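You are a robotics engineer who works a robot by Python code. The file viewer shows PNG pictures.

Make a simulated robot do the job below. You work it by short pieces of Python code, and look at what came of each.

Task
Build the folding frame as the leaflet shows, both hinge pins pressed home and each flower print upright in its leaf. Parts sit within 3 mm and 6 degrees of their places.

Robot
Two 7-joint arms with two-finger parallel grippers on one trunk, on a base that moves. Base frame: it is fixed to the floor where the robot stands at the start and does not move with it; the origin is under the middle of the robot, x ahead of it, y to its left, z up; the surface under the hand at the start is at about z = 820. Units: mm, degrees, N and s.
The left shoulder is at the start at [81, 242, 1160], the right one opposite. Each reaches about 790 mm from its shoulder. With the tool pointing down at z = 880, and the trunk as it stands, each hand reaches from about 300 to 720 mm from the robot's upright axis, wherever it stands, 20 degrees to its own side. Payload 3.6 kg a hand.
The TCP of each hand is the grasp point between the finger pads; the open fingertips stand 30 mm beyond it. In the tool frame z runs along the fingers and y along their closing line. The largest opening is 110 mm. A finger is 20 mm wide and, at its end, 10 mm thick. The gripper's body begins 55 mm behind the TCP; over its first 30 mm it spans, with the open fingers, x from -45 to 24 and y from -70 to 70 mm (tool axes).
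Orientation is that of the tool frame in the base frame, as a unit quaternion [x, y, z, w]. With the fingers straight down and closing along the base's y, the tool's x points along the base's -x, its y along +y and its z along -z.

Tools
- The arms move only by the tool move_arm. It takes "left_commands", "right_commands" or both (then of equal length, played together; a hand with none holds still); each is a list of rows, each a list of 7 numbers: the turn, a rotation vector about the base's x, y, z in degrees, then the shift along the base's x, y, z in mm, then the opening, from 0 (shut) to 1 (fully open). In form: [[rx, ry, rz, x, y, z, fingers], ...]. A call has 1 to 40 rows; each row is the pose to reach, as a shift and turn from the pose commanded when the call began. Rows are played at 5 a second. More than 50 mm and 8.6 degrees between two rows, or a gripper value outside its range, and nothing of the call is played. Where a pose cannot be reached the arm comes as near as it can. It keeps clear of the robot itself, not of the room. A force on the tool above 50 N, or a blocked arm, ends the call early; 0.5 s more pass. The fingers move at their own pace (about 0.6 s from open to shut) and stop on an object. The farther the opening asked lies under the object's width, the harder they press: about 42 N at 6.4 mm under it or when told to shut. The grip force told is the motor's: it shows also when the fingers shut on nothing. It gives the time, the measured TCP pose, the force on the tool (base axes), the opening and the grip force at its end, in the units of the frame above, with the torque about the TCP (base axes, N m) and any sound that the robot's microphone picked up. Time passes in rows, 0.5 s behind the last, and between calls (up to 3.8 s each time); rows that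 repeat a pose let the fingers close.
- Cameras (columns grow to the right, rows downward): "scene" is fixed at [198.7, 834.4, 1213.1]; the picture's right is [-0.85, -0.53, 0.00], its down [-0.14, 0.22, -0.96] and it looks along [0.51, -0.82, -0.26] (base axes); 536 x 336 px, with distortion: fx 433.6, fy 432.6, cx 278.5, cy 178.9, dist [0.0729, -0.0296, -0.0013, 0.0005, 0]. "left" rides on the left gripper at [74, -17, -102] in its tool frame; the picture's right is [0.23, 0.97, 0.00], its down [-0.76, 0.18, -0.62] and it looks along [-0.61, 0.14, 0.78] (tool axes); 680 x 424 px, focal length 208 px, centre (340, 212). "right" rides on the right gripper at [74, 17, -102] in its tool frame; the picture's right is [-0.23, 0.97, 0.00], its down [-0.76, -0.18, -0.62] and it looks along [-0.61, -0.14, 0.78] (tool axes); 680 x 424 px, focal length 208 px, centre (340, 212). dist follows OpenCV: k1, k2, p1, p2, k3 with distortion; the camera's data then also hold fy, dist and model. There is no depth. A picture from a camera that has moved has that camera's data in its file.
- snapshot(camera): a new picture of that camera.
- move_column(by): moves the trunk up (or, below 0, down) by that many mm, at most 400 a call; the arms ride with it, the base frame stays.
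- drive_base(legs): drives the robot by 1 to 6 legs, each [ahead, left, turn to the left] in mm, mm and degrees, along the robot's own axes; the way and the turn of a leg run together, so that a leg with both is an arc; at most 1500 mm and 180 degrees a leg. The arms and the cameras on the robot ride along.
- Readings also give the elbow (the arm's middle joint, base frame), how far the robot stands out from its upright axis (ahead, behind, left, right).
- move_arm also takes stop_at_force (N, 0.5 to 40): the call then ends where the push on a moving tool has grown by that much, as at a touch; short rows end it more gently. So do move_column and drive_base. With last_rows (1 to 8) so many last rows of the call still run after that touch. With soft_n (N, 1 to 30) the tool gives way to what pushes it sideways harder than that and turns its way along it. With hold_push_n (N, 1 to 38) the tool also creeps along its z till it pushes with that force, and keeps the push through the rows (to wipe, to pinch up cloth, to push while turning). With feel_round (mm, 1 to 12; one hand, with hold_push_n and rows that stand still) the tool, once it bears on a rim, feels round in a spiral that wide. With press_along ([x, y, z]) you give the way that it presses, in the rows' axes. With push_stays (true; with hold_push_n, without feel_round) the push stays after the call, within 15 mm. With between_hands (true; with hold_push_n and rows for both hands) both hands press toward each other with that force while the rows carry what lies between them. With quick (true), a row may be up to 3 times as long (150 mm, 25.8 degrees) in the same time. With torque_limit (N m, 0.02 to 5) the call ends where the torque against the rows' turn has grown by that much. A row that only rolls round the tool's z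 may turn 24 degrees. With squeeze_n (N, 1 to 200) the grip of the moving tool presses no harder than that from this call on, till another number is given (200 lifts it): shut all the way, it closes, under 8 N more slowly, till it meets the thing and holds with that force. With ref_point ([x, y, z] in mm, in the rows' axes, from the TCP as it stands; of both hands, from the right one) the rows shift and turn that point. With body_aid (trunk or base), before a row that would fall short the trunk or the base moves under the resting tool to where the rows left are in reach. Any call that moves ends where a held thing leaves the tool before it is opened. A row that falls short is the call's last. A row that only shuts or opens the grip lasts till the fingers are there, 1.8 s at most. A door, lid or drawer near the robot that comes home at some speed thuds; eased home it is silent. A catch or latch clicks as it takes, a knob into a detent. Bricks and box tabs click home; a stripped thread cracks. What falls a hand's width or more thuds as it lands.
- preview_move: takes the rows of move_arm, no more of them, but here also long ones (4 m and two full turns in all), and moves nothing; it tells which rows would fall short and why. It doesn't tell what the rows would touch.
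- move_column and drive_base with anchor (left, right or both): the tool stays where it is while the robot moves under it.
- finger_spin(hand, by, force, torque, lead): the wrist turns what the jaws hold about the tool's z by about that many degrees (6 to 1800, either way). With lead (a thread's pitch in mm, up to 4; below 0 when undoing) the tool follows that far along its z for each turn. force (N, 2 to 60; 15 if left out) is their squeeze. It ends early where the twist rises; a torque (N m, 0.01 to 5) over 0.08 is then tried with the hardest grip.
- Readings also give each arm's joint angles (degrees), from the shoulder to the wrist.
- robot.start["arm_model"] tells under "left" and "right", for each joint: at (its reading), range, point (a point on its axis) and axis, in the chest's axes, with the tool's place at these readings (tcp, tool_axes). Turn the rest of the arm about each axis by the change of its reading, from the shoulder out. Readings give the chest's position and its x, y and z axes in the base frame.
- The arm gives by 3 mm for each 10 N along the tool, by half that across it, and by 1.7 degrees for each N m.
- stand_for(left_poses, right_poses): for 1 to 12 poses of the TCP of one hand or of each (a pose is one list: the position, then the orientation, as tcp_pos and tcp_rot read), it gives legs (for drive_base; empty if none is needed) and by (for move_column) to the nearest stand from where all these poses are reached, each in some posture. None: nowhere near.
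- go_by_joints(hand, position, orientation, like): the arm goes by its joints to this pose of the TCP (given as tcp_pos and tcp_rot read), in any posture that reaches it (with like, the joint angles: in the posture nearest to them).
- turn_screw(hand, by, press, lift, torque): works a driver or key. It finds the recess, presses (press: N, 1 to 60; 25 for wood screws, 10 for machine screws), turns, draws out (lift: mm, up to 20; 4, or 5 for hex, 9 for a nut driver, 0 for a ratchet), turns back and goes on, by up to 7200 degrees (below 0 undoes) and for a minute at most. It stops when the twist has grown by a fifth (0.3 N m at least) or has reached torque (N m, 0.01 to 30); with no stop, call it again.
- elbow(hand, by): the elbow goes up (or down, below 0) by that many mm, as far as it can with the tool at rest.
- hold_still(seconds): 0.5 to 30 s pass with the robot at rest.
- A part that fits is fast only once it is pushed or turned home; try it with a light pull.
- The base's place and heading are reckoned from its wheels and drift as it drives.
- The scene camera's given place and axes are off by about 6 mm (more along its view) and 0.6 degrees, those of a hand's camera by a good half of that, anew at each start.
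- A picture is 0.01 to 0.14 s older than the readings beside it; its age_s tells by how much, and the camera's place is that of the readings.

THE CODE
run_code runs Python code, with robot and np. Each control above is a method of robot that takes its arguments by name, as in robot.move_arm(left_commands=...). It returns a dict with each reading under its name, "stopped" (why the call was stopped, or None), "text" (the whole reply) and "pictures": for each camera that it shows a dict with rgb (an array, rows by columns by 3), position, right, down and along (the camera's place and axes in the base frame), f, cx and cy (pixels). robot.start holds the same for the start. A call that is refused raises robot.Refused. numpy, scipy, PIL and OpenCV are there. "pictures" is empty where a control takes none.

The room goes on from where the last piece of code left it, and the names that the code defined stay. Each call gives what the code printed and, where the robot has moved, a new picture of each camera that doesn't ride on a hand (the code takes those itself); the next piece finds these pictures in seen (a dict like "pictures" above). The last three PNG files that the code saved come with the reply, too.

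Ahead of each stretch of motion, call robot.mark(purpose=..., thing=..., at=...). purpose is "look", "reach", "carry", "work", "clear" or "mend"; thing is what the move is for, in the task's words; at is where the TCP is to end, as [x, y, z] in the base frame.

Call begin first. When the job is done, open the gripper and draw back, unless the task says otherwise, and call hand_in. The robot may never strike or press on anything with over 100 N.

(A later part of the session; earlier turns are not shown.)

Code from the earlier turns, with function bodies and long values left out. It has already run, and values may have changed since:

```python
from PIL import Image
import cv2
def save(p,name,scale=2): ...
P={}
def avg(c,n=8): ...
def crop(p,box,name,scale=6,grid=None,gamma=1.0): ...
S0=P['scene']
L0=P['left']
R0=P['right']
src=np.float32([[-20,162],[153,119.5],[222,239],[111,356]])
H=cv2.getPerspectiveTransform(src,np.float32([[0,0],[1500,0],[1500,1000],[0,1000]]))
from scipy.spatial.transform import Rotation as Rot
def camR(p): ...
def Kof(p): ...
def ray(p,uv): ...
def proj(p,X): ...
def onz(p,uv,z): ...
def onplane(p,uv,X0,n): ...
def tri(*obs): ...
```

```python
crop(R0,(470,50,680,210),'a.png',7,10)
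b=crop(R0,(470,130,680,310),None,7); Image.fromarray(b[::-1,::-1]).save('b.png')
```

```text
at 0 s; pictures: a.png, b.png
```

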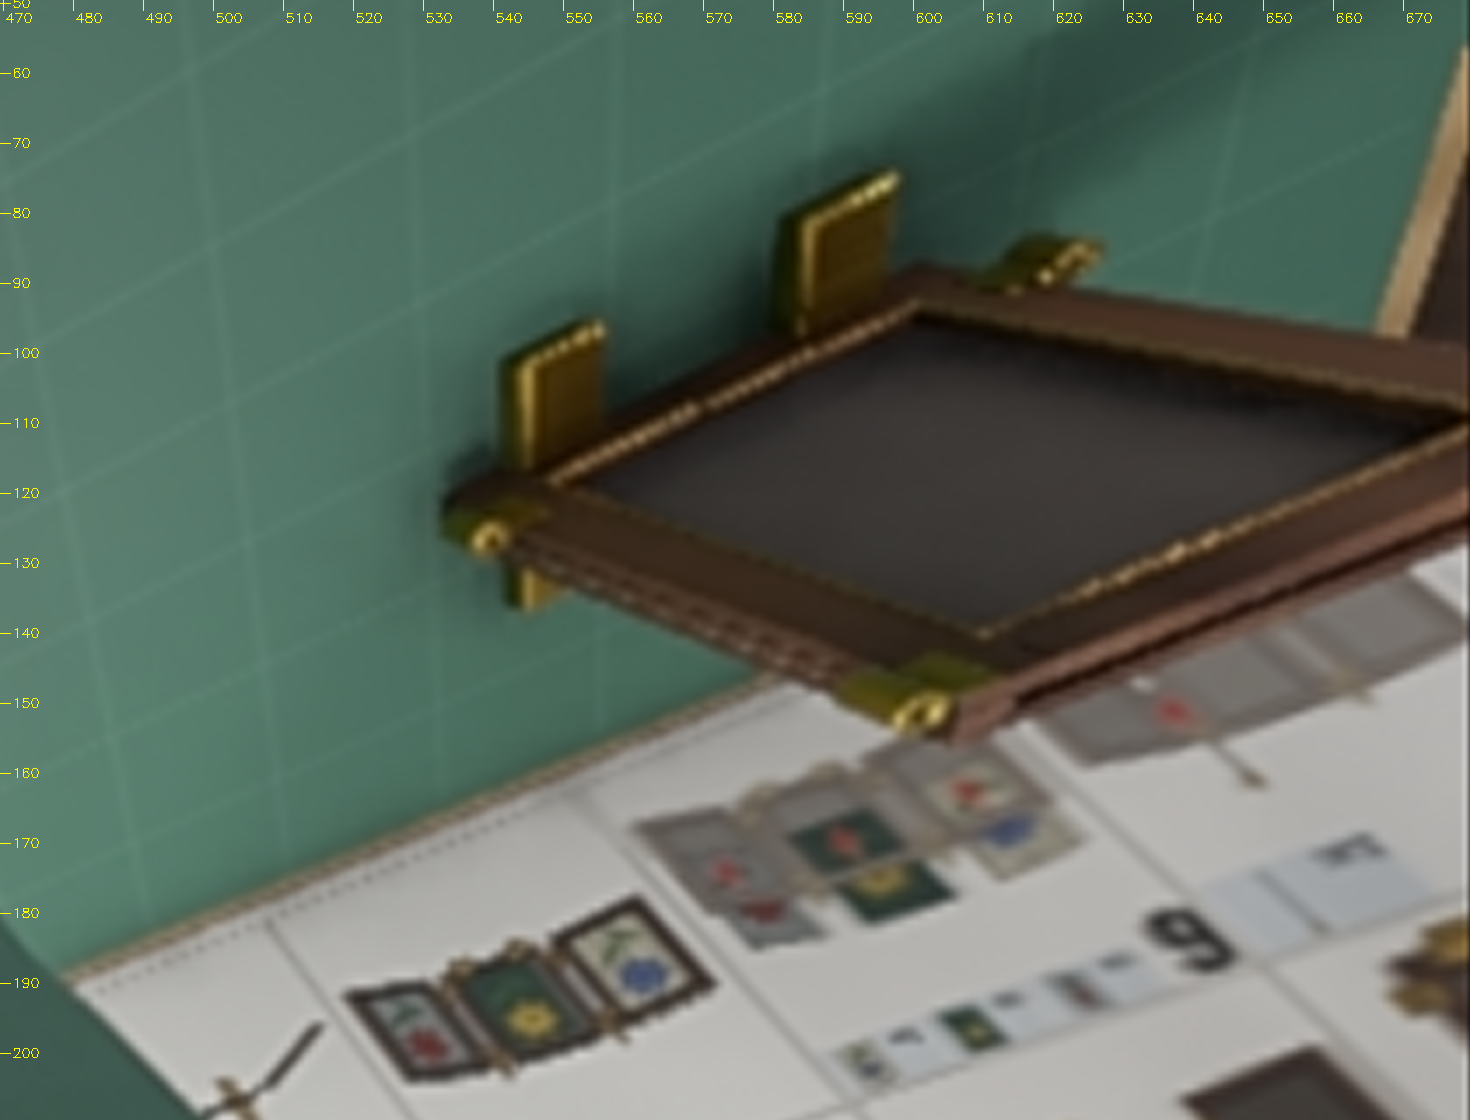

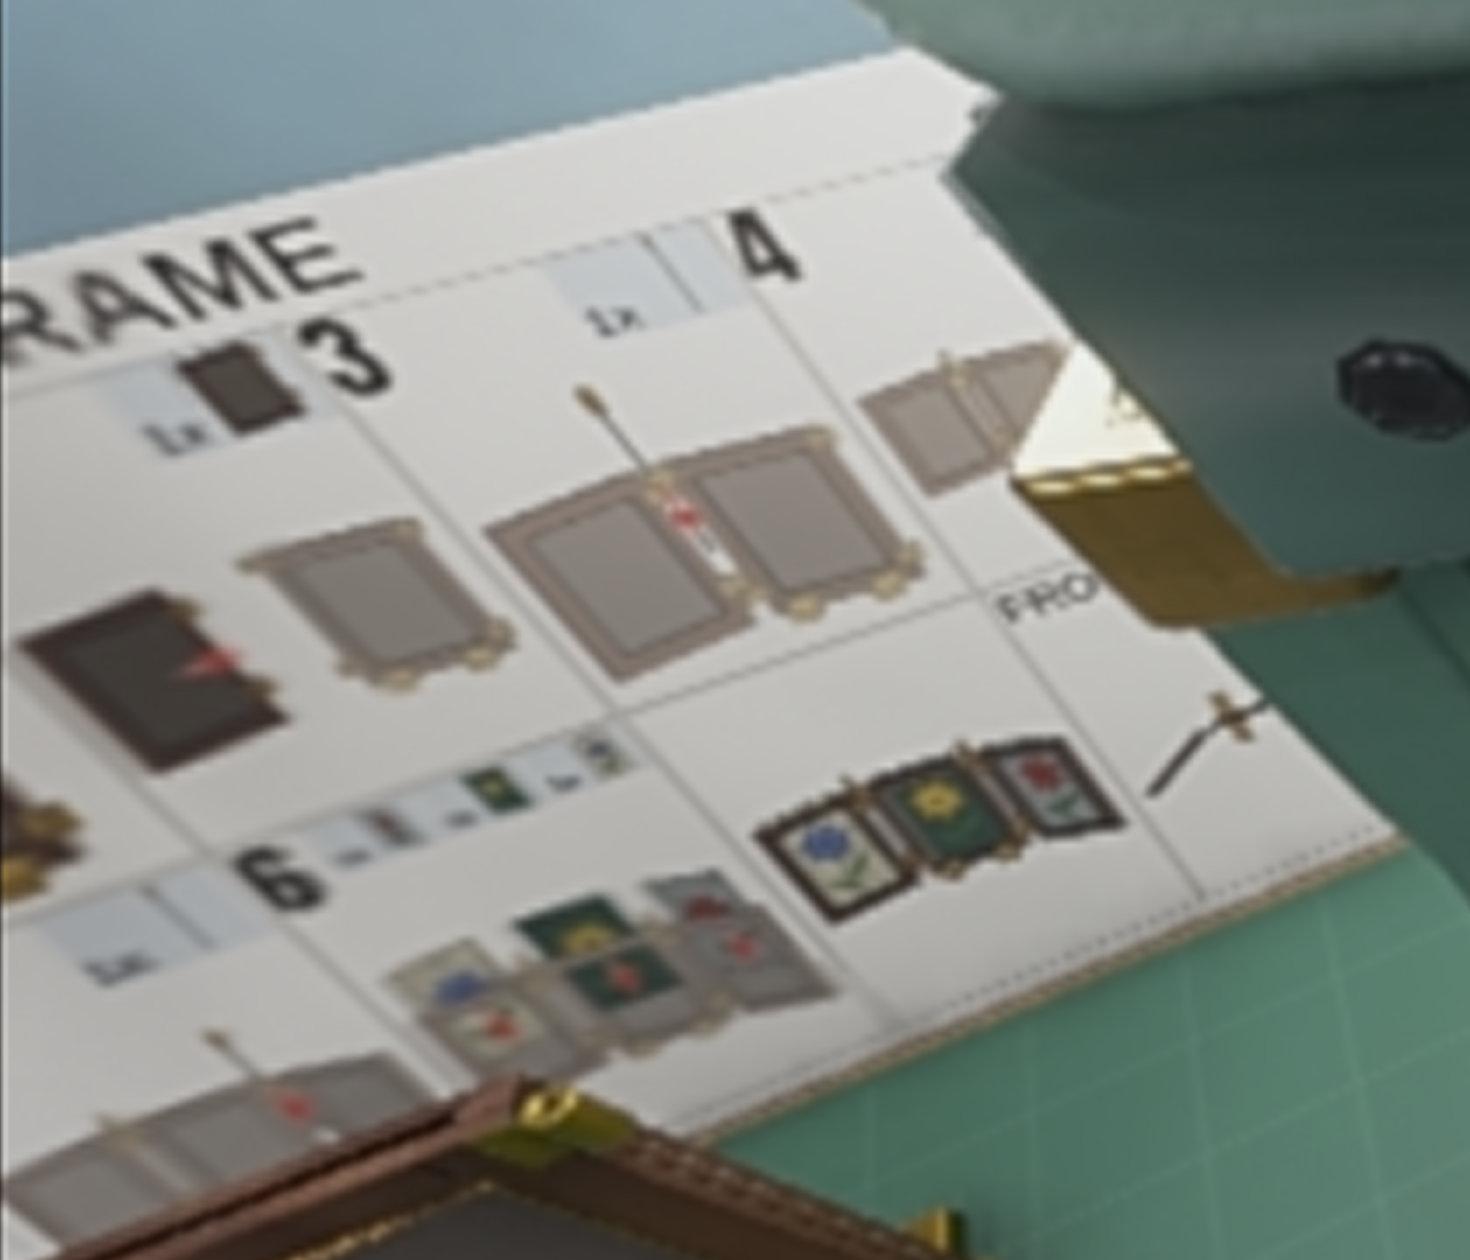

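```python
from scipy.optimize import least_squares
def cp(x0,y0,s): return lambda X,Y: np.array([x0+(X-(s-1)/2)/s,y0+(Y-(s-1)/2)/s])
S0['cam']='scene';L0['cam']='left';R0['cam']='right'
IM={'S0':S0,'L0':L0,'R0':R0}
OBS=[]
def add(im,f,**k):
    for n,v in k.items(): OBS.append((im,n,f(*v)))
add('S0',cp(195,185,8),kTL=(311,318),kTR=(526,84),kBL=(324,993),kBR=(529,655),mBL=(245,297),mBR=(446,90),fLp=(556,1058),fLm=(577,1003),fRp=(640,880),fRm=(661,829))
add('L0',cp(260,140,8),kTR=(465,606),kTL=(1087,555),kBR=(504,311),kBL=(989,265),mBR=(511,655),mBL=(1049,609),fRm=(575,151),fRp=(649,144),fLm=(819,123),fLp=(897,118))
add('R0',cp(470,50,7),kTR=(921,714),kBR=(488,539),kBL=(1080,254),fRm=(521,365),fRp=(605,322),fLm=(806,218),fLp=(899,172))
add('L0',cp(30,110,6),Rnm=(177,277),Rnp=(515,263),Rfp=(778,628),Rfm=(502,632),Lnm=(768,266),Lnp=(1110,260),p1t=(222,523),p1b=(632,308),p2t=(455,755),p2b=(772,517),Bnm=(547,256),Bnp=(640,251),Bfp=(836,553),Tm=(43,90),Tp=(1133,66))
add('R0',cp(280,110,8),Rnm=(194,742),Rnp=(509,602),Rfp=(705,937),Rfm=(422,1046),Lnm=(772,487),Lfm=(938,857),p1b=(652,587),p2b=(756,790),Bnm=(580,562),Bnp=(675,520),Bfp=(815,815),Tm=(60,603),Tp=(1170,64))
add('S0',cp(170,120,7),Rnm=(1246,468),Rfm=(864,432),Rfp=(773,514),Lnm=(1148,629),Lnp=(1076,752),Lfm=(697,581),p1t=(1165,186),p1b=(1148,553),p2t=(927,172),p2b=(913,530),Bnp=(1200,574),Bnm=(1213,549),Bfp=(851,538),Tm=(1393,515),Tp=(1254,863))
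CAL={c:np.zeros(6) for c in ['scene','left','right']}
def cal(p,C=None):
    C=C or CAL; c=C[p['cam']]; q=dict(p); Rm=camR(p)
    q['position']=np.array(p['position'])+Rm.T@c[:3]
    R2=Rot.from_rotvec(np.radians(c[3:])).as_matrix()@Rm
    q['right'],q['down'],q['along']=R2; return q
def BA(verbose=True,extra=None):
    names=sorted({n for _,n,_ in OBS if sum(1 for o in OBS if o[1]==n)>1})
    X0=np.array([tri(*[(cal(IM[i]),uv) for i,m,uv in OBS if m==n])[0] for n in names])
    ims=sorted({o[0] for o in OBS})
    by={i:([names.index(n) for j,n,uv in OBS if j==i and n in names],np.array([uv for j,n,uv in OBS if j==i and n in names])) for i in ims}
    cs=['scene','left','right']
    sig={'scene':np.array([4,4,6,.4,.4,.4]),'left':np.array([2,2,3,.25,.25,.25]),'right':np.array([2,2,3,.25,.25,.25])}
    def res(x):
        C={c:x[6*k:6*k+6] for k,c in enumerate(cs)}; X=x[18:].reshape(-1,3)
        r=[C[c]/sig[c] for c in cs]
        for i in ims:
            if len(by[i][0]): r.append(((proj(cal(IM[i],C),X[by[i][0]])-by[i][1])/0.4).ravel())
        if extra: r.append(np.array(extra(dict(zip(names,X)),C)).ravel())
        return np.concatenate(r)
    s=least_squares(res,np.concatenate([CAL[c] for c in cs]+[X0.ravel()]),loss='soft_l1',f_scale=2)
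    for k,c in enumerate(cs): CAL[c]=s.x[6*k:6*k+6]
    PT=dict(zip(names,s.x[18:].reshape(-1,3)))
    if verbose:
        print(CAL)
        for n in names: print(n,PT[n].round(1),[(i,tuple(np.round(proj(cal(IM[i]),PT[n])[0]-uv,1).tolist())) for i,m,uv in OBS if m==n])
    return PT
PT=BA()
```

```text
{'scene': array([ 0.58,  0.15, -2.52,  0.24, -0.1 ,  0.27]), 'left': array([-0.24, -2.01, -1.11, -0.11,  0.06,  0.02]), 'right': array([ 0.91,  2.  ,  1.19,  0.24, -0.02, -0.32])}
Bfp [ 745.9 -103.9  864.3] [('L0', (-0.1, 0.4)), ('R0', (-0.0, -0.2)), ('S0', (0.1, 0.1))]
Bnm [ 626.9 -164.9  865.8] [('L0', (0.1, -0.4)), ('R0', (-0.1, 0.1)), ('S0', (-0.3, -0.3))]
Bnp [ 618.3 -133.4  865.8] [('L0', (-0.0, -0.1)), ('R0', (-0.1, -0.3)), ('S0', (-0.4, -0.2))]
Lfm [787.4 -61.1 852.1] [('R0', (0.0, 0.0)), ('S0', (0.0, 0.0))]
Lnm [ 622.2 -102.1  852.8] [('L0', (0.1, -0.0)), ('R0', (-0.0, 0.1)), ('S0', (0.1, -0.0))]
Lnp [591.3  18.2 853.1] [('L0', (-0.0, -0.1)), ('S0', (-0.1, -0.0))]
Rfm [ 838.6 -271.3  852. ] [('L0', (-0.1, 0.2)), ('R0', (0.0, -0.4)), ('S0', (-0.1, 0.1))]
Rfp [ 809.  -151.   850.7] [('L0', (0.1, 0.2)), ('R0', (-0.0, 0.1)), ('S0', (0.3, 0.1))]
Rnm [ 674.9 -310.9  853.1] [('L0', (0.2, -0.3)), ('R0', (-0.1, 0.5)), ('S0', (0.2, -0.2))]
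Rnp [ 642.7 -191.   852.7] [('L0', (-0.0, 0.3)), ('R0', (-0.1, -0.3))]
Tm [ 621.9 -342.8  832.4] [('L0', (0.1, -0.3)), ('R0', (0.1, 0.4)), ('S0', (0.0, -0.0))]
Tp [528.8  23.1 831.5] [('L0', (-0.5, 0.1)), ('R0', (0.1, -0.6)), ('S0', (-0.6, 0.1))]
fLm [532.3 332.6 831.7] [('S0', (0.4, 0.2)), ('L0', (0.1, 0.4)), ('R0', (0.1, 0.2))]
fLp [525.1 351.9 832.7] [('S0', (-0.0, 0.2)), ('L0', (-0.5, 0.1)), ('R0', (0.2, -0.0))]
fRm [555.4 266.6 831.5] [('S0', (-0.1, -0.1)), ('L0', (0.1, -0.1)), ('R0', (-0.0, 0.0))]
fRp [548.2 286.7 831.5] [('S0', (-0.2, -0.1)), ('L0', (0.1, -0.3)), ('R0', (-0.1, -0.1))]
kBL [551.7 387.3 856.4] [('S0', (0.5, 0.2)), ('L0', (0.3, 0.2)), ('R0', (0.1, 0.5))]
kBR [597.6 254.9 855.8] [('S0', (-0.0, 0.0)), ('L0', (-0.1, -0.1)), ('R0', (0.1, 0.0))]
kTL [552.3 387.1 989.6] [('S0', (-0.0, -0.0)), ('L0', (-0.0, -0.0))]
kTR [597.4 255.6 990.6] [('S0', (-0.2, -0.4)), ('L0', (0.2, -0.1)), ('R0', (-0.2, -0.3))]
mBL [568.9 384.9 989.3] [('S0', (-0.0, -0.0)), ('L0', (-0.0, -0.0))]
mBR [609.4 268.  990. ] [('S0', (-0.2, -0.2)), ('L0', (-0.0, -0.3))]
p1b [ 642.3 -144.   865.7] [('L0', (-0.0, -0.1)), ('R0', (0.2, 0.4)), ('S0', (0.2, 0.2))]
p1t [ 643.2 -148.5 1002.7] [('L0', (0.0, 0.2)), ('S0', (0.3, 0.2))]
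p2b [ 730.  -122.7  865.5] [('L0', (-0.0, -0.0)), ('R0', (0.0, 0.1)), ('S0', (0.0, 0.0))]
p2t [ 729.7 -128.2 1002.1] [('L0', (0.0, 0.2)), ('S0', (0.2, 0.2))]
at 0 s; pictures: none, as the robot has not moved
```

```python
S0['rgb']=avg('scene',30)['rgb']
crop(S0,(250,175,375,255),'a.png',12,10,gamma=0.7)
s=cal(S0);l=cal(L0);r_=cal(R0)
f=cp(170,120,7)
print('Lnp bottom',onplane(s,f(1073,797),PT['Lnp'],[0.25,-0.97,0]))
print('block bottom',onplane(s,f(1190,674),PT['Bnp'],[0.25,-0.97,0]))
print('tray bottom',onplane(s,f(1252,888),PT['Tp'],[0.25,-0.97,0]))
f=cp(195,185,8)
print('mid bottom',onplane(s,f(265,1135),PT['mBL'],[0.32,-0.94,0]))
print('foot bottom',onplane(s,f(553,1113),PT['fLp'],[0.32,-0.94,0]))
f=cp(30,110,6)
print('block bottom L',onplane(l,f(717,213),PT['Bnp'],[0.25,-0.97,0]),onplane(l,f(890,503),PT['Bnp'],[0.25,-0.97,0]))
crop(R0,(290,120,440,250),'b.png',10,10,gamma=0.7)
```

```text
Lnp bottom [591.59  18.26 837.62]
block bottom [ 619.24 -133.17  826.73]
tray bottom [527.71  22.79 823.64]
mid bottom [569.33 385.01 819.37]
foot bottom [525.62 352.04 821.07]
block bottom L [ 618.83 -133.27  829.18] [ 741.99 -101.53  830.27]
at 0 s; pictures: a.png, b.png
```

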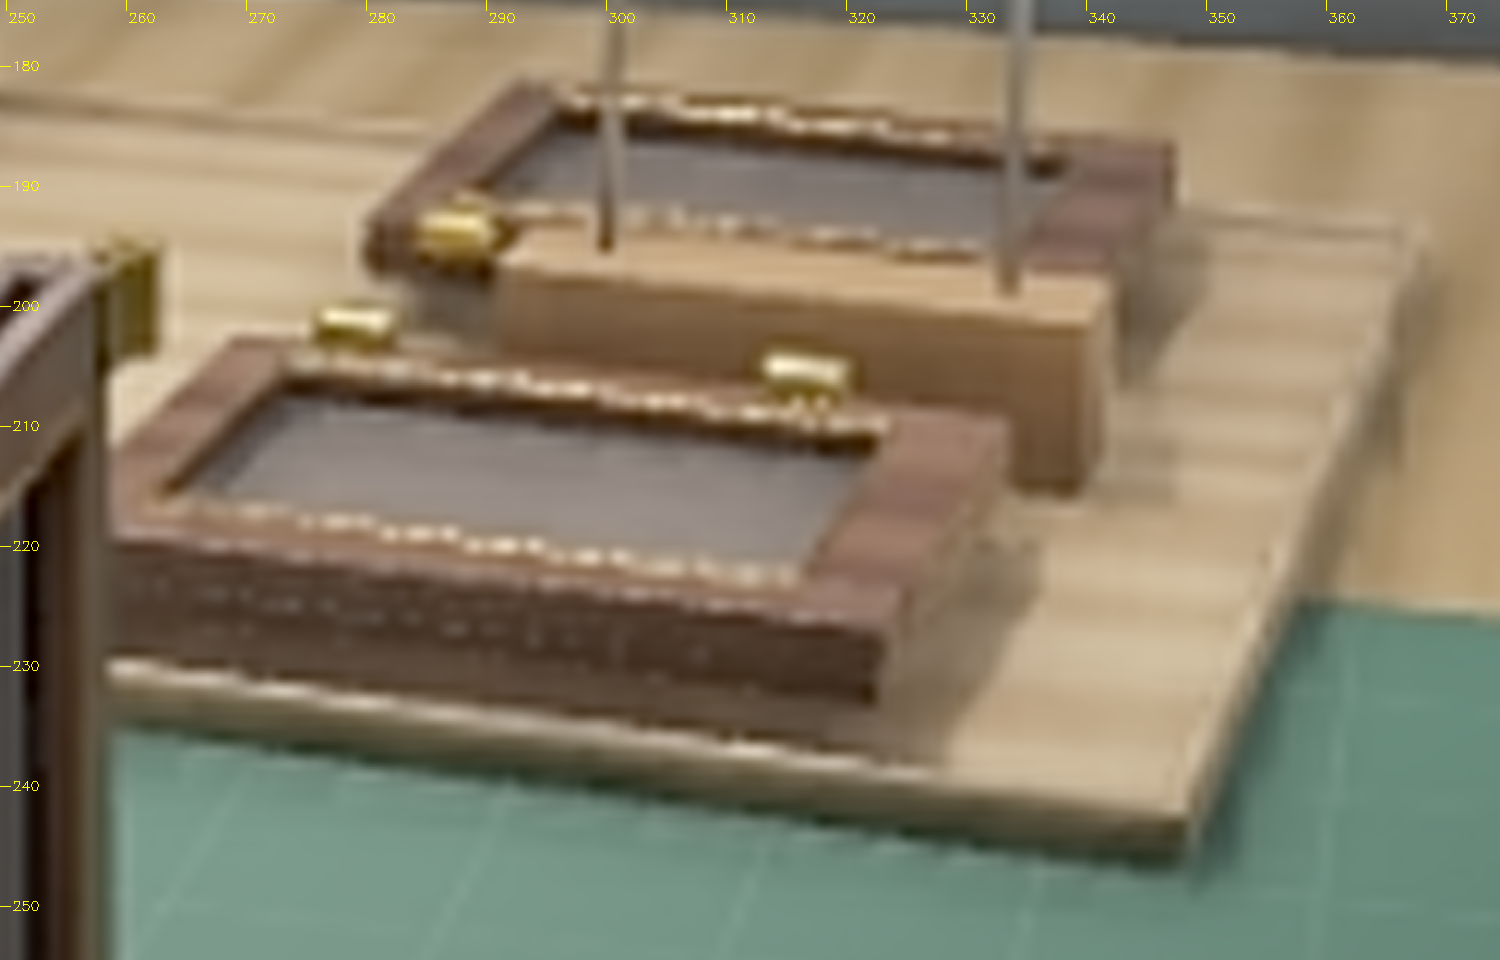

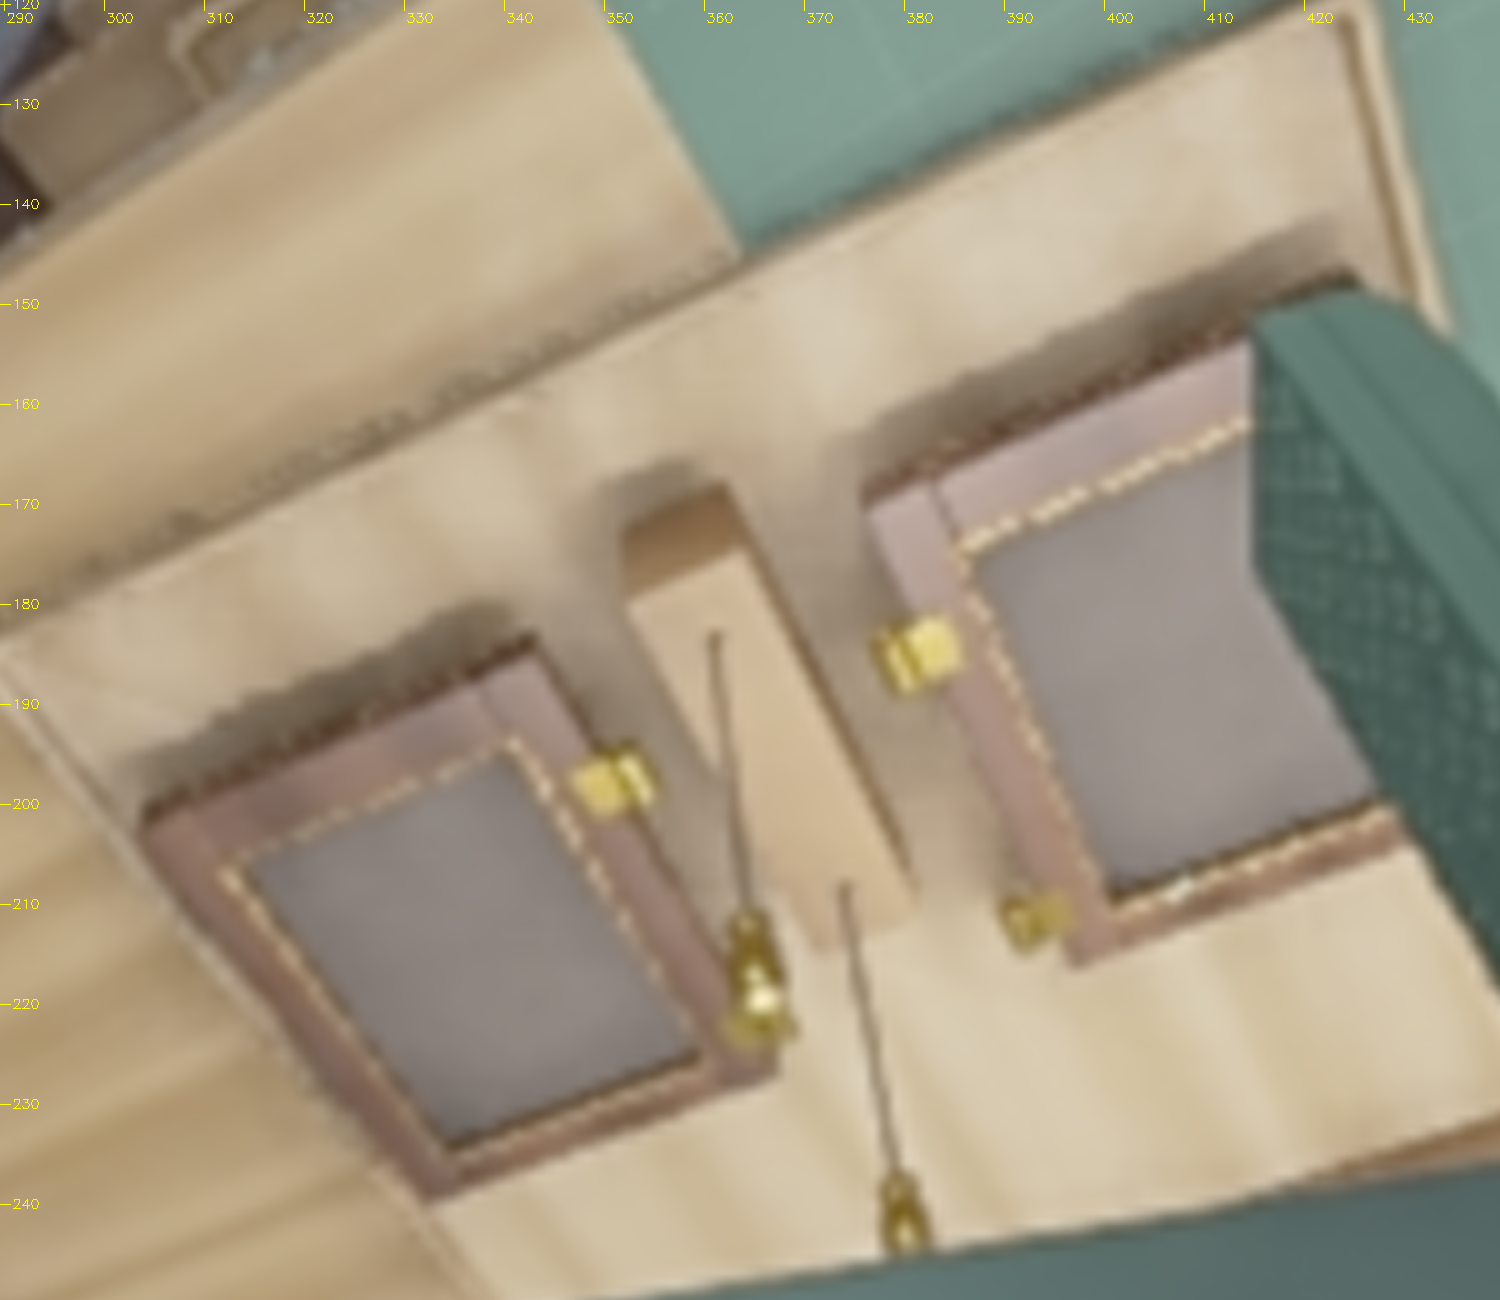

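```python
s=cal(S0);l=cal(L0);r_=cal(R0)
f2=cp(0,0,2)
for n,uv in dict(nearleft=(921,47),nearmid=(240,138),leftedge=(856,398),nearr=(0,163),leafletBR=(543,440),leafletBL=(805,420)).items(): print(n,onz(l,f2(*uv),820))
for n,uv in dict(nearright=(436,394),r2=(582,517),near=(1020,0)).items(): print(n,onz(r_,f2(*uv),820))
f3=cp(0,0,3)
print('S nearright',onz(s,f3(1181,545),820),'leaflet BR',onz(s,f3(670,718),820))
# table frame
u=np.array([np.cos(np.radians(14.3)),np.sin(np.radians(14.3)),0]);v=np.array([-u[1],u[0],0]);ez=np.array([0,0,1.])
T=lambda X:np.array([np.dot(X,u),np.dot(X,v),X[2]])
for n in PT: print(n,T(PT[n]).round(1),end='; ')
print()
f=cp(170,120,7)
print('rack far end bottom',T(onz(s,f(549,452),827)),'rack near bottom',T(onz(s,f(270,648),827)))
print('rack L',T(onz(l,cp(30,110,6)(1380,812),827)),'rack R',T(onz(r_,cp(280,110,8)(1325,960),827)),T(onz(r_,cp(280,110,8)(1110,1025),827)))
print('leaflet TR', tri((s,np.array([153,119.5])),(r_,cp(470,130,7)(1470-908,1260-45))))
# ortho views
def ortho(p,z,x0,x1,y0,y1,sc):
    xs=np.arange(x1,x0,-1/sc);ys=np.arange(y1,y0,-1/sc)
    G=xs[:,None,None]*u+ys[None,:,None]*v+z*ez
    uv=proj(p,G.reshape(-1,3)).reshape(len(xs),len(ys),2).astype(np.float32)
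    return np.clip(cv2.remap(p['rgb'].astype(np.float32),uv[...,0],uv[...,1],cv2.INTER_CUBIC),0,255).astype(np.uint8)
Image.fromarray(np.vstack([ortho(l,820,200,1000,-700,600,0.8),ortho(r_,820,200,1000,-700,600,0.8)])).save('a.png')
```

```text
nearleft [281.24 425.42 820.  ]
nearmid [ 479.13 -146.32  820.  ]
leftedge [614.21 543.8  820.  ]
nearr [ 553.22 -376.05  820.  ]
leafletBR [787.77 134.45 820.  ]
leafletBL [665.06 492.3  820.  ]
nearright [ 617.69 -559.81  820.  ]
r2 [ 930.62 -458.09  820.  ]
near [372.4  161.54 820.  ]
S nearright [ 614.98 -552.41  820.  ] leaflet BR [785.41 131.57 820.  ]
Bfp [ 697.1 -284.9  864.3]; Bnm [ 566.7 -314.7  865.8]; Bnp [ 566.2 -282.   865.8]; Lfm [ 747.9 -253.7  852.1]; Lnm [ 577.7 -252.6  852.8]; Lnp [ 577.5 -128.4  853.1]; Rfm [ 745.6 -470.1  852. ]; Rfp [ 746.7 -346.2  850.7]; Rnm [ 577.2 -468.   853.1]; Rnp [ 575.6 -343.8  852.7]; Tm [ 518.  -485.8  832.4]; Tp [ 518.1 -108.3  831.5]; fLm [598.  190.8 831.7]; fLp [595.7 211.3 832.7]; fRm [604.  121.2 831.5]; fRp [602.  142.4 831.5]; kBL [630.2 239.1 856.4]; kBR [642.1  99.4 855.8]; kTL [630.8 238.7 989.6]; kTR [642.  100.1 990.6]; mBL [646.4 232.4 989.3]; mBR [656.7 109.1 990. ]; p1b [ 586.8 -298.1  865.7]; p1t [ 586.6 -302.8 1002.7]; p2b [ 677.1 -299.2  865.5]; p2t [ 675.4 -304.5 1002.1]; 
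rack far end bottom [ 896.56 -477.28  827.  ] rack near bottom [ 897.31 -199.44  827.  ]
rack L [ 895.79 -122.43  827.  ] rack R [ 898.14 -132.04  827.  ] [ 894.83 -219.84  827.  ]
leaflet TR (array([ 896.32,  210.28, 1091.88]), [array([-0.4, -0.8]), array([-0.7, -0.9])])
at 0 s; pictures: a.png
```

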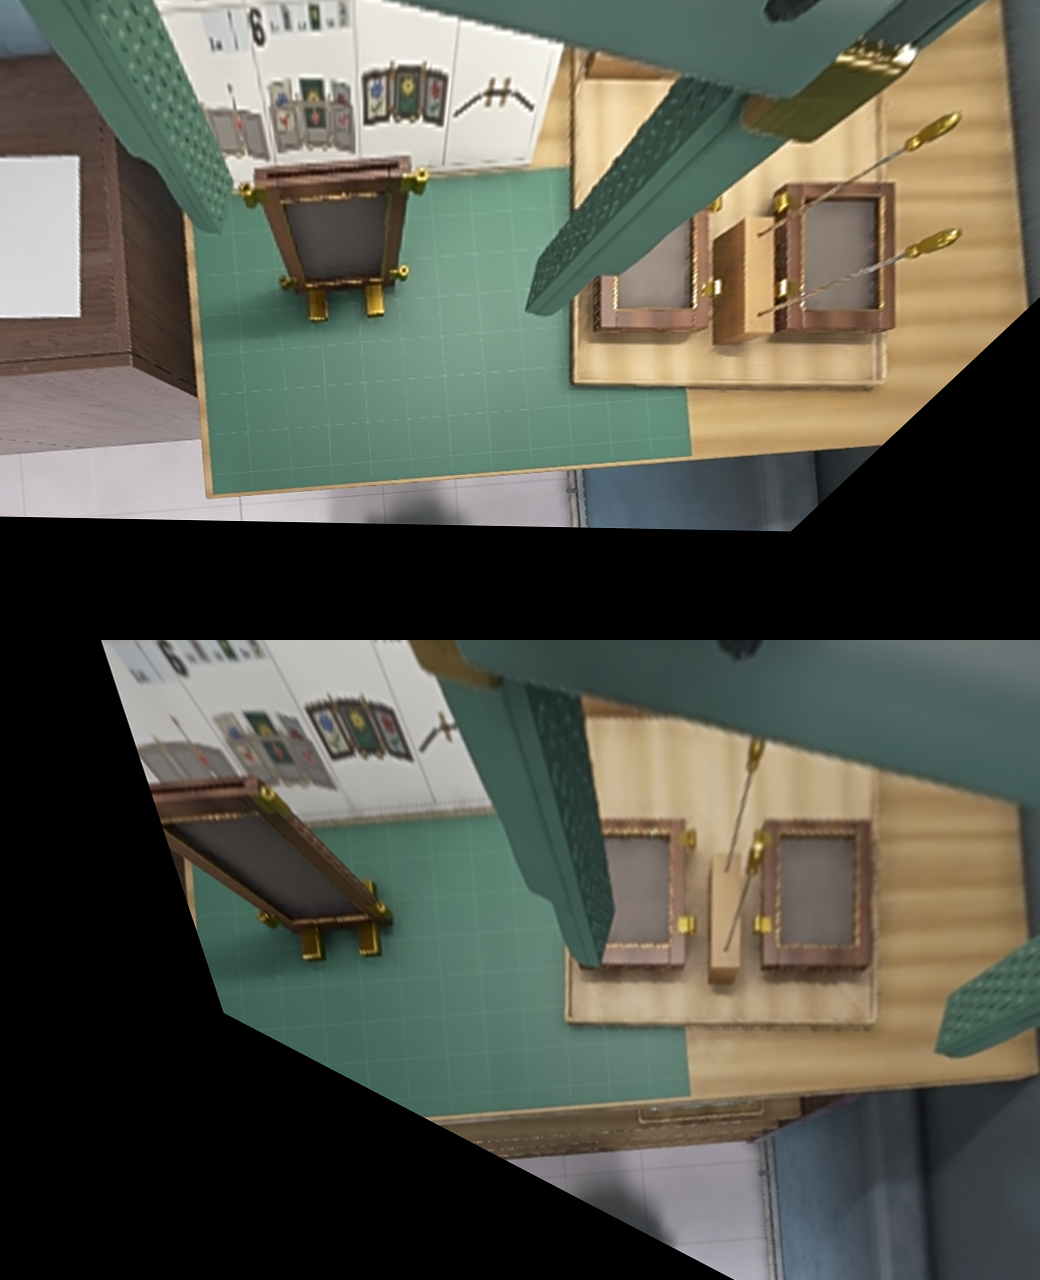

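```python
import time
t0=time.time()
for dx,dz in [(200,-170),(300,-170),(400,-170),(500,-170),(400,-330)]:
    r=robot.preview_move(left_commands=[[0,0,0,dx,0,dz,1]])
    print(dx,dz,r['text'])
print(r.keys())
for x in [700,800,900,1000]:
    r=robot.stand_for(right_poses=[[x,-242,1010,0.7071,0.7071,0,0]]); print(x,r['text'])
print(time.time()-t0)
```

```text
200 -170 every row is in reach
300 -170 left hand would fall short: row 1 (row 1: the arm is stretched; short by 61.0 mm and 0.0 degrees; no clear posture reaches the last pose from here; it does with the base 100.0 mm ahead and 0.0 to the left; it does with the tool turned by [0.0, -30.0, 0.0] degrees about the base axes; with body_aid the robot looks for a place from which the rows are in reach)
400 -170 left hand would fall short: row 1 (row 1: the arm is stretched; short by 173.0 mm and 0.0 degrees; no clear posture reaches the last pose from here; it does with the base 200.0 mm ahead and 0.0 to the left; with body_aid the robot looks for a place from which the rows are in reach)
500 -170 left hand would fall short: row 1 (row 1: the arm is stretched; short by 278.0 mm and 0.0 degrees; no clear posture reaches the last pose from here; it does with the base 300.0 mm ahead and 0.0 to the left; with body_aid the robot looks for a place from which the rows are in reach)
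400 -330 left hand would fall short: row 1 (row 1: the arm is stretched; short by 193.0 mm and 0.0 degrees; no clear posture reaches the last pose from here; it does with the base 200.0 mm ahead and 0.0 to the left and the trunk moved by -150.0; with body_aid the robot looks for a place from which the rows are in reach)
dict_keys(['stopped', 'text', 'left hand would fall short', 'pictures'])
700 legs: [[150.0, 0.0, 0.0]]
by: 0.0
800 legs: [[150.0, 0.0, 0.0], [0.0, 0.0, 30.0]]
by: 0.0
900 legs: [[225.0, -225.0, 0.0], [0.0, 0.0, 30.0]]
by: -100.0
1000 legs: [[225.0, -225.0, 0.0], [0.0, 0.0, 60.0]]
by: 0.0
5.75998854637146
at 0 s; pictures: scene
```

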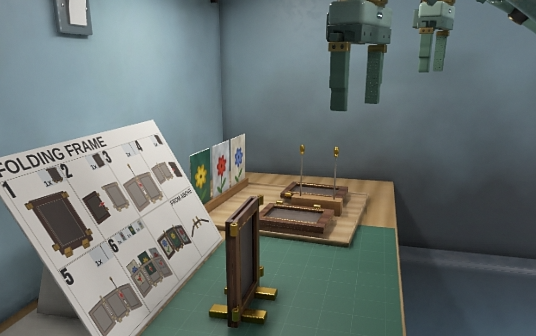

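```python
AM=robot.start['arm_model']
def fk(h,q,full=False):
    m=AM[h]; R=np.eye(3); t=np.zeros(3); ax=[];pt=[]
    for i in range(7):
        a=np.array(m['axis'][i]);a=a/np.linalg.norm(a);p=np.array(m['point'][i])
        ax.append(R@a);pt.append(R@p+t)
        Ri=Rot.from_rotvec(a*np.radians(q[i]-m['at'][i])).as_matrix()
        t=R@(p-Ri@p)+t; R=R@Ri
    X=R@np.array(m['tcp'])+t; Q=R@np.array(m['tool_axes']).T
    return (X,Q,np.array(ax),np.array(pt)) if full else (X,Q)
CH0=np.array([61.7,-1.9,1163.]);CR0=np.array(robot.start['chest axes']).T
for h in ['left','right']:
    X,Q=fk(h,robot.start[h+'_joint angles']);print(np.array(robot.start['chest position'])+CR0@X,(CR0@Q).round(2))
def Rz(a): return Rot.from_euler('z',a,degrees=True).as_matrix()
def Ry(a): return Rot.from_euler('y',a,degrees=True).as_matrix()
def Rx(a): return Rot.from_euler('x',a,degrees=True).as_matrix()
TH=18.9
def W(X,Y,Z): return Rz(TH)@np.array([X,Y,Z],float)   # table frame -> base frame
def Tt(P): return Rz(-TH)@np.array(P,float)
def chest(st): # st=(X,Y,heading,dz) in table frame
    R=Rz(TH+st[2]); return W(st[0],st[1],0)+R@np.array([61.7,0,1163+st[3]]),R@CR0
def ik(h,X,Q,ch,q0,it=60,ns=0.05):
    Xc=ch[1].T@(X-ch[0]);Qc=ch[1].T@Q; q=np.array(q0,float); rg=np.array(AM[h]['range']); mid=rg.mean(1);hw=(rg[:,1]-rg[:,0])/2
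    for k in range(it):
        x,R,ax,pt=fk(h,q,True)
        e=np.concatenate([(Xc-x)/200,Rot.from_matrix(Qc@R.T).as_rotvec()])
        J=np.vstack([np.cross(ax,x-pt).T/200,ax.T])
        Ji=J.T@np.linalg.inv(J@J.T+1e-3*np.eye(6))
        dq=Ji@e; g=-((q-mid)/hw)**5*ns*(k<it-5); dq+= (np.eye(7)-np.linalg.pinv(J)@J)@g
        n=np.abs(dq).max()
        if n>0.3: dq*=0.3/n
        q=np.clip(q+np.degrees(dq),rg[:,0],rg[:,1])
    x,R,ax,pt=fk(h,q,True)
    return q,np.linalg.norm(Xc-x),np.degrees(Rot.from_matrix(Qc@R.T).magnitude()),ch[0]+ch[1]@pt[3]
def down(a): # tool down, tool x (camera side) at heading a (base frame)
    return Rz(a)@np.diag([1,-1,-1.])
def fwd(a): # tool horizontal pointing at heading a, camera up
    return Rz(a)@Ry(-90)@np.diag([1,-1,-1.])
def track(h,ch,q,poses,show=True):
    X0,Q0=fk(h,q);X0=ch[0]+ch[1]@X0;Q0=ch[1]@Q0
    for P_ in poses:
        X,Q=P_[:2]
        rv=Rot.from_matrix(Q@Q0.T).as_rotvec(); n=int(max(2,np.linalg.norm(X-X0)/40,np.degrees(np.linalg.norm(rv))/10)); worst=0
        for k in range(1,n+1):
            q,e1,e2,el=ik(h,X0+(X-X0)*k/n,Rot.from_rotvec(rv*k/n).as_matrix()@Q0,ch,q,it=10); worst=max(worst,e1,e2)
        X0,Q0=X,Q
        if show: print(h,Tt(X).round(0),'q',q.round(0),'err %.1f %.1f worst %.1f'%(e1,e2,worst),'elbow',Tt(el).round(0))
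    return q
ql=np.array(robot.start['left_joint angles']);qr=np.array(robot.start['right_joint angles'])
A=chest((130,-130,-8,0));B=chest((135,100,5,0))
Lg=u*680+v*-137
for sgn in (1,-1):
    print('sgn',sgn)
    q=track('left',A,ql,[(W(560,0,1100),down(180-sgn*83)),(Lg+ez*960,down(14.3)),(Lg+ez*875,down(14.3))] if sgn==1 else [(W(560,0,1100),down(277)),(Lg+ez*960,down(14.3)),(Lg+ez*875,down(14.3))])
    q=track('left',A,q,[(Lg+ez*960,down(14.3)),(W(600,0,1080),fwd(19))])
    q=track('left',B,q,[(W(560,300,1000),fwd(49)),(W(567,282,930),fwd(49))])
```

```text
[ 431.07  258.38 1179.28] [[-1. -0.  0.]
 [-0.  1. -0.]
 [-0. -0. -1.]]
[ 433.68 -153.73 1218.04] [[-1. -0. -0.]
 [-0.  1.  0.]
 [ 0.  0. -1.]]
sgn 1
left [ 560.    0. 1100.] q [ 119.   48.  -87.  119.  152. -122.   21.] err 0.0 0.0 worst 0.0 elbow [ 489.  276. 1239.]
left [ 667. -191.  960.] q [  90.    8.  -76.   75.  119. -123.  -70.] err 0.0 0.0 worst 0.0 elbow [ 552.   72. 1112.]
left [ 667. -191.  875.] q [  80.    7.  -77.   71.  106. -114.  -78.] err 0.0 0.0 worst 0.0 elbow [ 539.   69. 1061.]
left [ 667. -191.  960.] q [  91.    9.  -78.   75.  120. -121.  -71.] err 0.0 0.0 worst 0.0 elbow [ 553.   73. 1116.]
left [ 600.    0. 1080.] q [  97.   46. -112.  144.   48. -154.  -14.] err 35.2 7.1 worst 35.2 elbow [ 506.  268. 1139.]
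left [ 560.  300. 1000.] q [  50.   28.  -81.  133.   22. -164.  -33.] err 0.3 0.1 worst 3.0 elbow [371. 487. 942.]
left [567. 282. 930.] q [  46.   26.  -86.  120.    9. -153.  -32.] err 0.0 0.0 worst 0.0 elbow [358. 473. 923.]
sgn -1
left [ 560.    0. 1100.] q [ 153.   40. -128.  119.  151.  -88.  172.] err 0.0 0.8 worst 0.8 elbow [ 436.  254. 1352.]
left [ 667. -191.  960.] q [ 134.  -23. -147.   64.  164.  -72.  172.] err 66.9 87.7 worst 87.7 elbow [ 467.  -71. 1300.]
left [ 667. -191.  875.] q [ 132.  -23. -147.   77.  164.  -42.  172.] err 122.3 78.5 worst 122.3 elbow [ 472.  -72. 1291.]
left [ 667. -191.  960.] q [ 135.  -23. -147.   66.  164.  -70.  172.] err 68.8 87.2 worst 87.2 elbow [ 465.  -71. 1303.]
left [ 600.    0. 1080.] q [ 143.    3. -147.  144.  147.  144.  112.] err 65.0 11.8 worst 162.8 elbow [ 484.   63. 1358.]
left [ 560.  300. 1000.] q [ 124.  -13. -147.  133.  158.  164.  104.] err 12.1 2.2 worst 12.1 elbow [ 485.  289. 1262.]
left [567. 282. 930.] q [ 112.  -18. -147.  121.  156.  164.  105.] err 40.0 7.3 worst 40.0 elbow [ 494.  263. 1196.]
at 0 s; pictures: none, as the robot has not moved
```

```python
print('drawer floor',Tt(onz(r_,f2(600,212),0)),Tt(onz(r_,f2(700,128),0)),Tt(onz(r_,f2(890,3),0)))
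print('cab floor',Tt(onz(l,f2(903,153),0)),Tt(onz(l,f2(1358,104),0)))
Xc=Tt(onz(l,f2(903,153),0))[0]
print('cab top corner',Tt(onplane(l,f2(955,262),W(Xc,0,0),W(1,0,0))), Tt(onplane(l,f2(890,222),W(Xc,0,0),W(1,0,0))))
print('wall floor',Tt(onz(r_,f2(590,220),0)),Tt(onz(r_,f2(435,5),0)))
for n,uv in dict(nearleft=(921,47),nearmid=(240,138),leftedge=(856,398),nearr=(0,163),leafletBR=(543,440),leafletBL=(805,420)).items(): print(n,Tt(onz(l,f2(*uv),820)))
def pose(X,Q): return list(np.round(X,1))+list(Rot.from_matrix(Q).as_quat())
for Y in (-450,-250,0,200):
  for X in (800,880,950,1020):
    r=robot.stand_for(right_poses=[pose(W(X,Y,1100),down(TH-90))]); 
    lg=r.get('legs'); 
    print(X,Y,r['text'].replace('\n',' '), Tt([lg[0][0],lg[0][1],0]) if lg else '')
```

```text
drawer floor [ 409.75 -584.77    0.  ] [ 393.38 -239.59    0.  ] [423.86 238.57   0.  ]
cab floor [590.42 672.35   0.  ] [ 596.6  1752.03    0.  ]
cab top corner [590.42 401.48 805.68] [590.42 401.65 621.04]
wall floor [ 410.76 -622.99    0.  ] [-118.95 -629.4     0.  ]
nearleft [403.88 311.39 820.  ]
nearmid [ 405.9  -293.63  820.  ]
leftedge [757.25 315.53 820.  ]
nearr [ 401.59 -534.97  820.  ]
leafletBR [ 788.85 -127.97  820.  ]
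leafletBL [788.67 250.34 820.  ]
800 -450 legs: [[225.0, -225.0, 0.0], [0.0, 0.0, 60.0]] by: 0.0 [ 139.99 -285.75    0.  ]
880 -450 legs: [[225.0, -225.0, 0.0], [0.0, 0.0, 60.0]] by: 0.0 [ 139.99 -285.75    0.  ]
950 -450 legs: None by: None 
1020 -450 legs: None by: None 
800 -250 legs: [[150.0, 0.0, 0.0], [0.0, 0.0, 60.0]] by: 0.0 [141.91 -48.59   0.  ]
880 -250 legs: [[150.0, 0.0, 0.0], [0.0, 0.0, 60.0]] by: 0.0 [141.91 -48.59   0.  ]
950 -250 legs: [[1200.0, 750.0, 0.0], [0.0, 0.0, -15.0]] by: 100.0 [1378.24  320.86    0.  ]
1020 -250 legs: [[1200.0, 750.0, 0.0]] by: 100.0 [1378.24  320.86    0.  ]
800 0 legs: [[75.0, 150.0, 0.0], [0.0, 0.0, 60.0]] by: 0.0 [119.54 117.62   0.  ]
880 0 legs: [[150.0, 0.0, 0.0], [0.0, 0.0, 90.0]] by: 0.0 [141.91 -48.59   0.  ]
950 0 legs: [[1200.0, 750.0, 0.0]] by: 0.0 [1378.24  320.86    0.  ]
1020 0 legs: [[1200.0, 750.0, 0.0]] by: 0.0 [1378.24  320.86    0.  ]
800 200 legs: [[75.0, 225.0, 0.0], [0.0, 0.0, 60.0]] by: 0.0 [143.84 188.58   0.  ]
880 200 legs: [[75.0, 600.0, 0.0], [0.0, 0.0, 60.0]] by: 0.0 [265.31 543.36   0.  ]
950 200 legs: [[1200.0, 750.0, 0.0]] by: 0.0 [1378.24  320.86    0.  ]
1020 200 legs: [[1200.0, 750.0, 0.0]] by: 0.0 [1378.24  320.86    0.  ]
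at 0 s; pictures: scene
```

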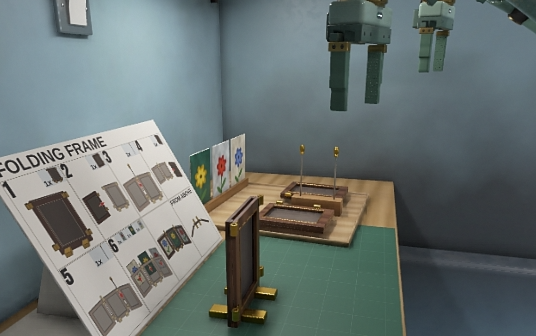

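```python
print('wall',[Tt(onz(r_,f2(*uv),z)).round(0) for z in (0,80) for uv in [(230,0),(545,335),(175,0),(510,350)]])
A=chest((125,-50,-19,0));B=chest((120,0,26,0));C=chest((120,-70,-19,0))
Lg=u*695+v*-137; Rg=u*695+v*-460
q=track('left',A,ql,[(W(640,0,1080),down(97)),(Lg+ez*960,down(14.3)),(Lg+ez*875,down(14.3)),(Lg+ez*960,down(14.3)),(W(680,-120,1070),Rz(0)@Ry(-45)@down(0))])
qlB=track('left',B,q,[(W(540,330,1000),fwd(49)),(W(567,282,938),fwd(49))])
print()
p2=np.array([729.7,-128.2,0]);p1=np.array([643.2,-148.5,0])
for a in (20,60,110,160,200):
    print('pin cam heading',a)
    q=track('right',A,qr,[(p2+ez*1120,down(180+(a-180)/2)),(p2+ez*1010,down(a)),(p2+ez*1190,down(a))],show=False)
    print(q.round(0))
    q=track('right',B,q,[(W(648,186,1190),down(a+45)),(W(648,186,1020),down(a+45))])
print('right wing')
q=track('right',C,qr,[(Rg+ez*1100,down(97)),(Rg+ez*960,down(14.3)),(Rg+ez*875,down(14.3)),(Rg+ez*1100,down(14.3)),(W(620,-250,1150),Rz(10)@Ry(-45)@down(0)),(W(560,-80,1000),fwd(-11)),(W(567,-50,938),fwd(-11))])
q=track('left',C,qlB,[(W(600,100,1100),down(19)),(p1+ez*1100,down(0)),(p1+ez*1010,down(0)),(p1+ez*1190,down(0)),(W(648,46,1190),down(19)),(W(648,46,1020),down(19))])
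```

```text
wall [array([ -368., -1010.,     0.]), array([ 611., -994.,    0.]), array([ -433., -1114.,     0.]), array([  588., -1140.,     0.]), array([-328., -964.,   80.]), array([ 593., -948.,   80.]), array([ -389., -1061.,    80.]), array([  571., -1086.,    80.])]
left [ 640.   -0. 1080.] q [ 114.   47.  -88.  107.  146. -123.   21.] err 0.0 0.0 worst 0.0 elbow [ 563.  274. 1219.]
left [ 682. -192.  960.] q [  90.   10.  -75.   68.  118. -122.  -68.] err 0.0 0.0 worst 0.0 elbow [ 581.   77. 1115.]
left [ 682. -192.  875.] q [  81.    9.  -76.   65.  105. -112.  -76.] err 0.0 0.0 worst 0.0 elbow [ 569.   74. 1066.]
left [ 682. -192.  960.] q [  91.   10.  -76.   68.  119. -121.  -68.] err 0.0 0.0 worst 0.0 elbow [ 581.   77. 1117.]
left [ 680. -120. 1070.] q [  96.   34.  -77.  118.   86. -115.  -64.] err 0.0 0.0 worst 0.0 elbow [ 589.  205. 1148.]
left [ 540.  330. 1000.] q [  76.   32.  -99.  125.   15. -124.  -41.] err 0.0 0.0 worst 0.0 elbow [ 252.  493. 1044.]
left [567. 282. 938.] q [  68.   21. -101.  110.    8. -122.  -39.] err 0.0 0.0 worst 0.0 elbow [278. 441. 999.]

pin cam heading 20
[ 130.   10. -107.   47. -106.  127.  -29.]
right [ 648.  186. 1190.] q [ 131.    8. -102.   58. -104.  125.  -15.] err 0.0 0.0 worst 0.0 elbow [ 551.  -79. 1315.]
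right [ 648.  186. 1020.] q [ 113.   15. -101.   76. -108.  104.    6.] err 0.0 0.0 worst 0.0 elbow [ 594.  -98. 1224.]
pin cam heading 60
[ 130.    9. -107.   47. -105.  127.  -69.]
right [ 648.  186. 1190.] q [ 131.    8. -103.   58. -103.  124.  -55.] err 0.0 0.0 worst 0.0 elbow [ 550.  -79. 1316.]
right [ 648.  186. 1020.] q [ 113.   15. -102.   76. -108.  103.  -34.] err 0.0 0.0 worst 0.0 elbow [ 593.  -98. 1225.]
pin cam heading 110
[ 130.    9. -109.   47. -104.  126. -118.]
right [ 648.  186. 1190.] q [ 131.    8. -104.   58. -102.  124. -105.] err 0.0 0.0 worst 0.0 elbow [ 549.  -79. 1318.]
right [ 648.  186. 1020.] q [ 114.   15. -103.   76. -107.  102.  -83.] err 0.0 0.0 worst 0.0 elbow [ 593.  -97. 1228.]
pin cam heading 160
[ 131.    9. -112.   47. -100.  124. -168.]
right [ 648.  186. 1190.] q [ 133.    8. -106.   58.  -98.  122. -154.] err 0.0 0.0 worst 0.0 elbow [ 546.  -79. 1323.]
right [ 648.  186. 1020.] q [ 115.   15. -105.   76. -103.  100. -133.] err 0.0 0.0 worst 0.0 elbow [ 590.  -97. 1235.]
pin cam heading 200
[ 134.    8. -119.   48.  -91.  120. -172.]
right [ 648.  186. 1190.] q [ 136.    7. -113.   58.  -91.  117. -172.] err 0.1 21.8 worst 21.8 elbow [ 537.  -78. 1334.]
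right [ 648.  186. 1020.] q [ 119.   13. -112.   76.  -95.   95. -172.] err 0.0 0.1 worst 14.5 elbow [ 584.  -93. 1253.]
right wing
right [ 656. -514. 1100.] q [ 119.   18. -110.   39. -108.  118. -118.] err 0.0 0.0 worst 0.0 elbow [ 371. -486. 1250.]
right [ 656. -514.  960.] q [ 103.   23. -101.   49. -113.  102.  -22.] err 0.0 0.0 worst 0.0 elbow [ 367. -514. 1172.]
right [ 656. -514.  875.] q [  94.   21. -100.   44. -112.   93.  -19.] err 0.0 0.0 worst 0.0 elbow [ 373. -503. 1124.]
right [ 656. -514. 1100.] q [ 118.   18. -108.   39. -110.  119.  -36.] err 0.0 0.0 worst 0.0 elbow [ 371. -487. 1248.]
right [ 620. -250. 1150.] q [ 126.   19.  -95.  108. -138.   93.   55.] err 0.0 0.0 worst 0.0 elbow [ 352. -485. 1292.]
right [ 560.  -80. 1000.] q [ 127.  -23. -131.   96. -164.  140.  104.] err 168.5 28.7 worst 168.5 elbow [ 406. -274. 1271.]
right [567. -50. 938.] q [ 113.  -23. -141.   87. -164.  145.  103.] err 243.5 40.4 worst 243.5 elbow [ 426. -284. 1200.]
left [ 600.  100. 1100.] q [ 106.   68.  -71.  120.  161. -142.  -50.] err 0.0 0.0 worst 0.0 elbow [ 499.  350. 1184.]
left [ 560. -349. 1100.] q [ 113.  -17.  -83.   47.  142. -126.  -70.] err 0.0 0.0 worst 0.0 elbow [ 503.  -72. 1230.]
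left [ 560. -349. 1010.] q [ 102.  -14.  -85.   54.  128. -117.  -72.] err 0.0 0.0 worst 0.0 elbow [ 520.  -63. 1175.]
left [ 560. -349. 1190.] q [ 124.  -23.  -77.   22.  153. -143.  -71.] err 33.5 3.6 worst 33.5 elbow [ 462.  -89. 1279.]
left [ 648.   46. 1190.] q [ 138.   51. -101.   97.  164. -134.  -64.] err 5.2 1.6 worst 5.2 elbow [ 514.  287. 1291.]
left [ 648.   46. 1020.] q [ 113.   59.  -97.  112.  134. -111.  -72.] err 0.0 0.0 worst 0.0 elbow [ 530.  310. 1199.]
at 0 s; pictures: none, as the robot has not moved
```

```python
crop(S0,(100,170,230,300),'a.png',10,10)
crop(L0,(265,205,355,270),'b.png',14,10)
```

```text
at 0 s; pictures: a.png, b.png
```

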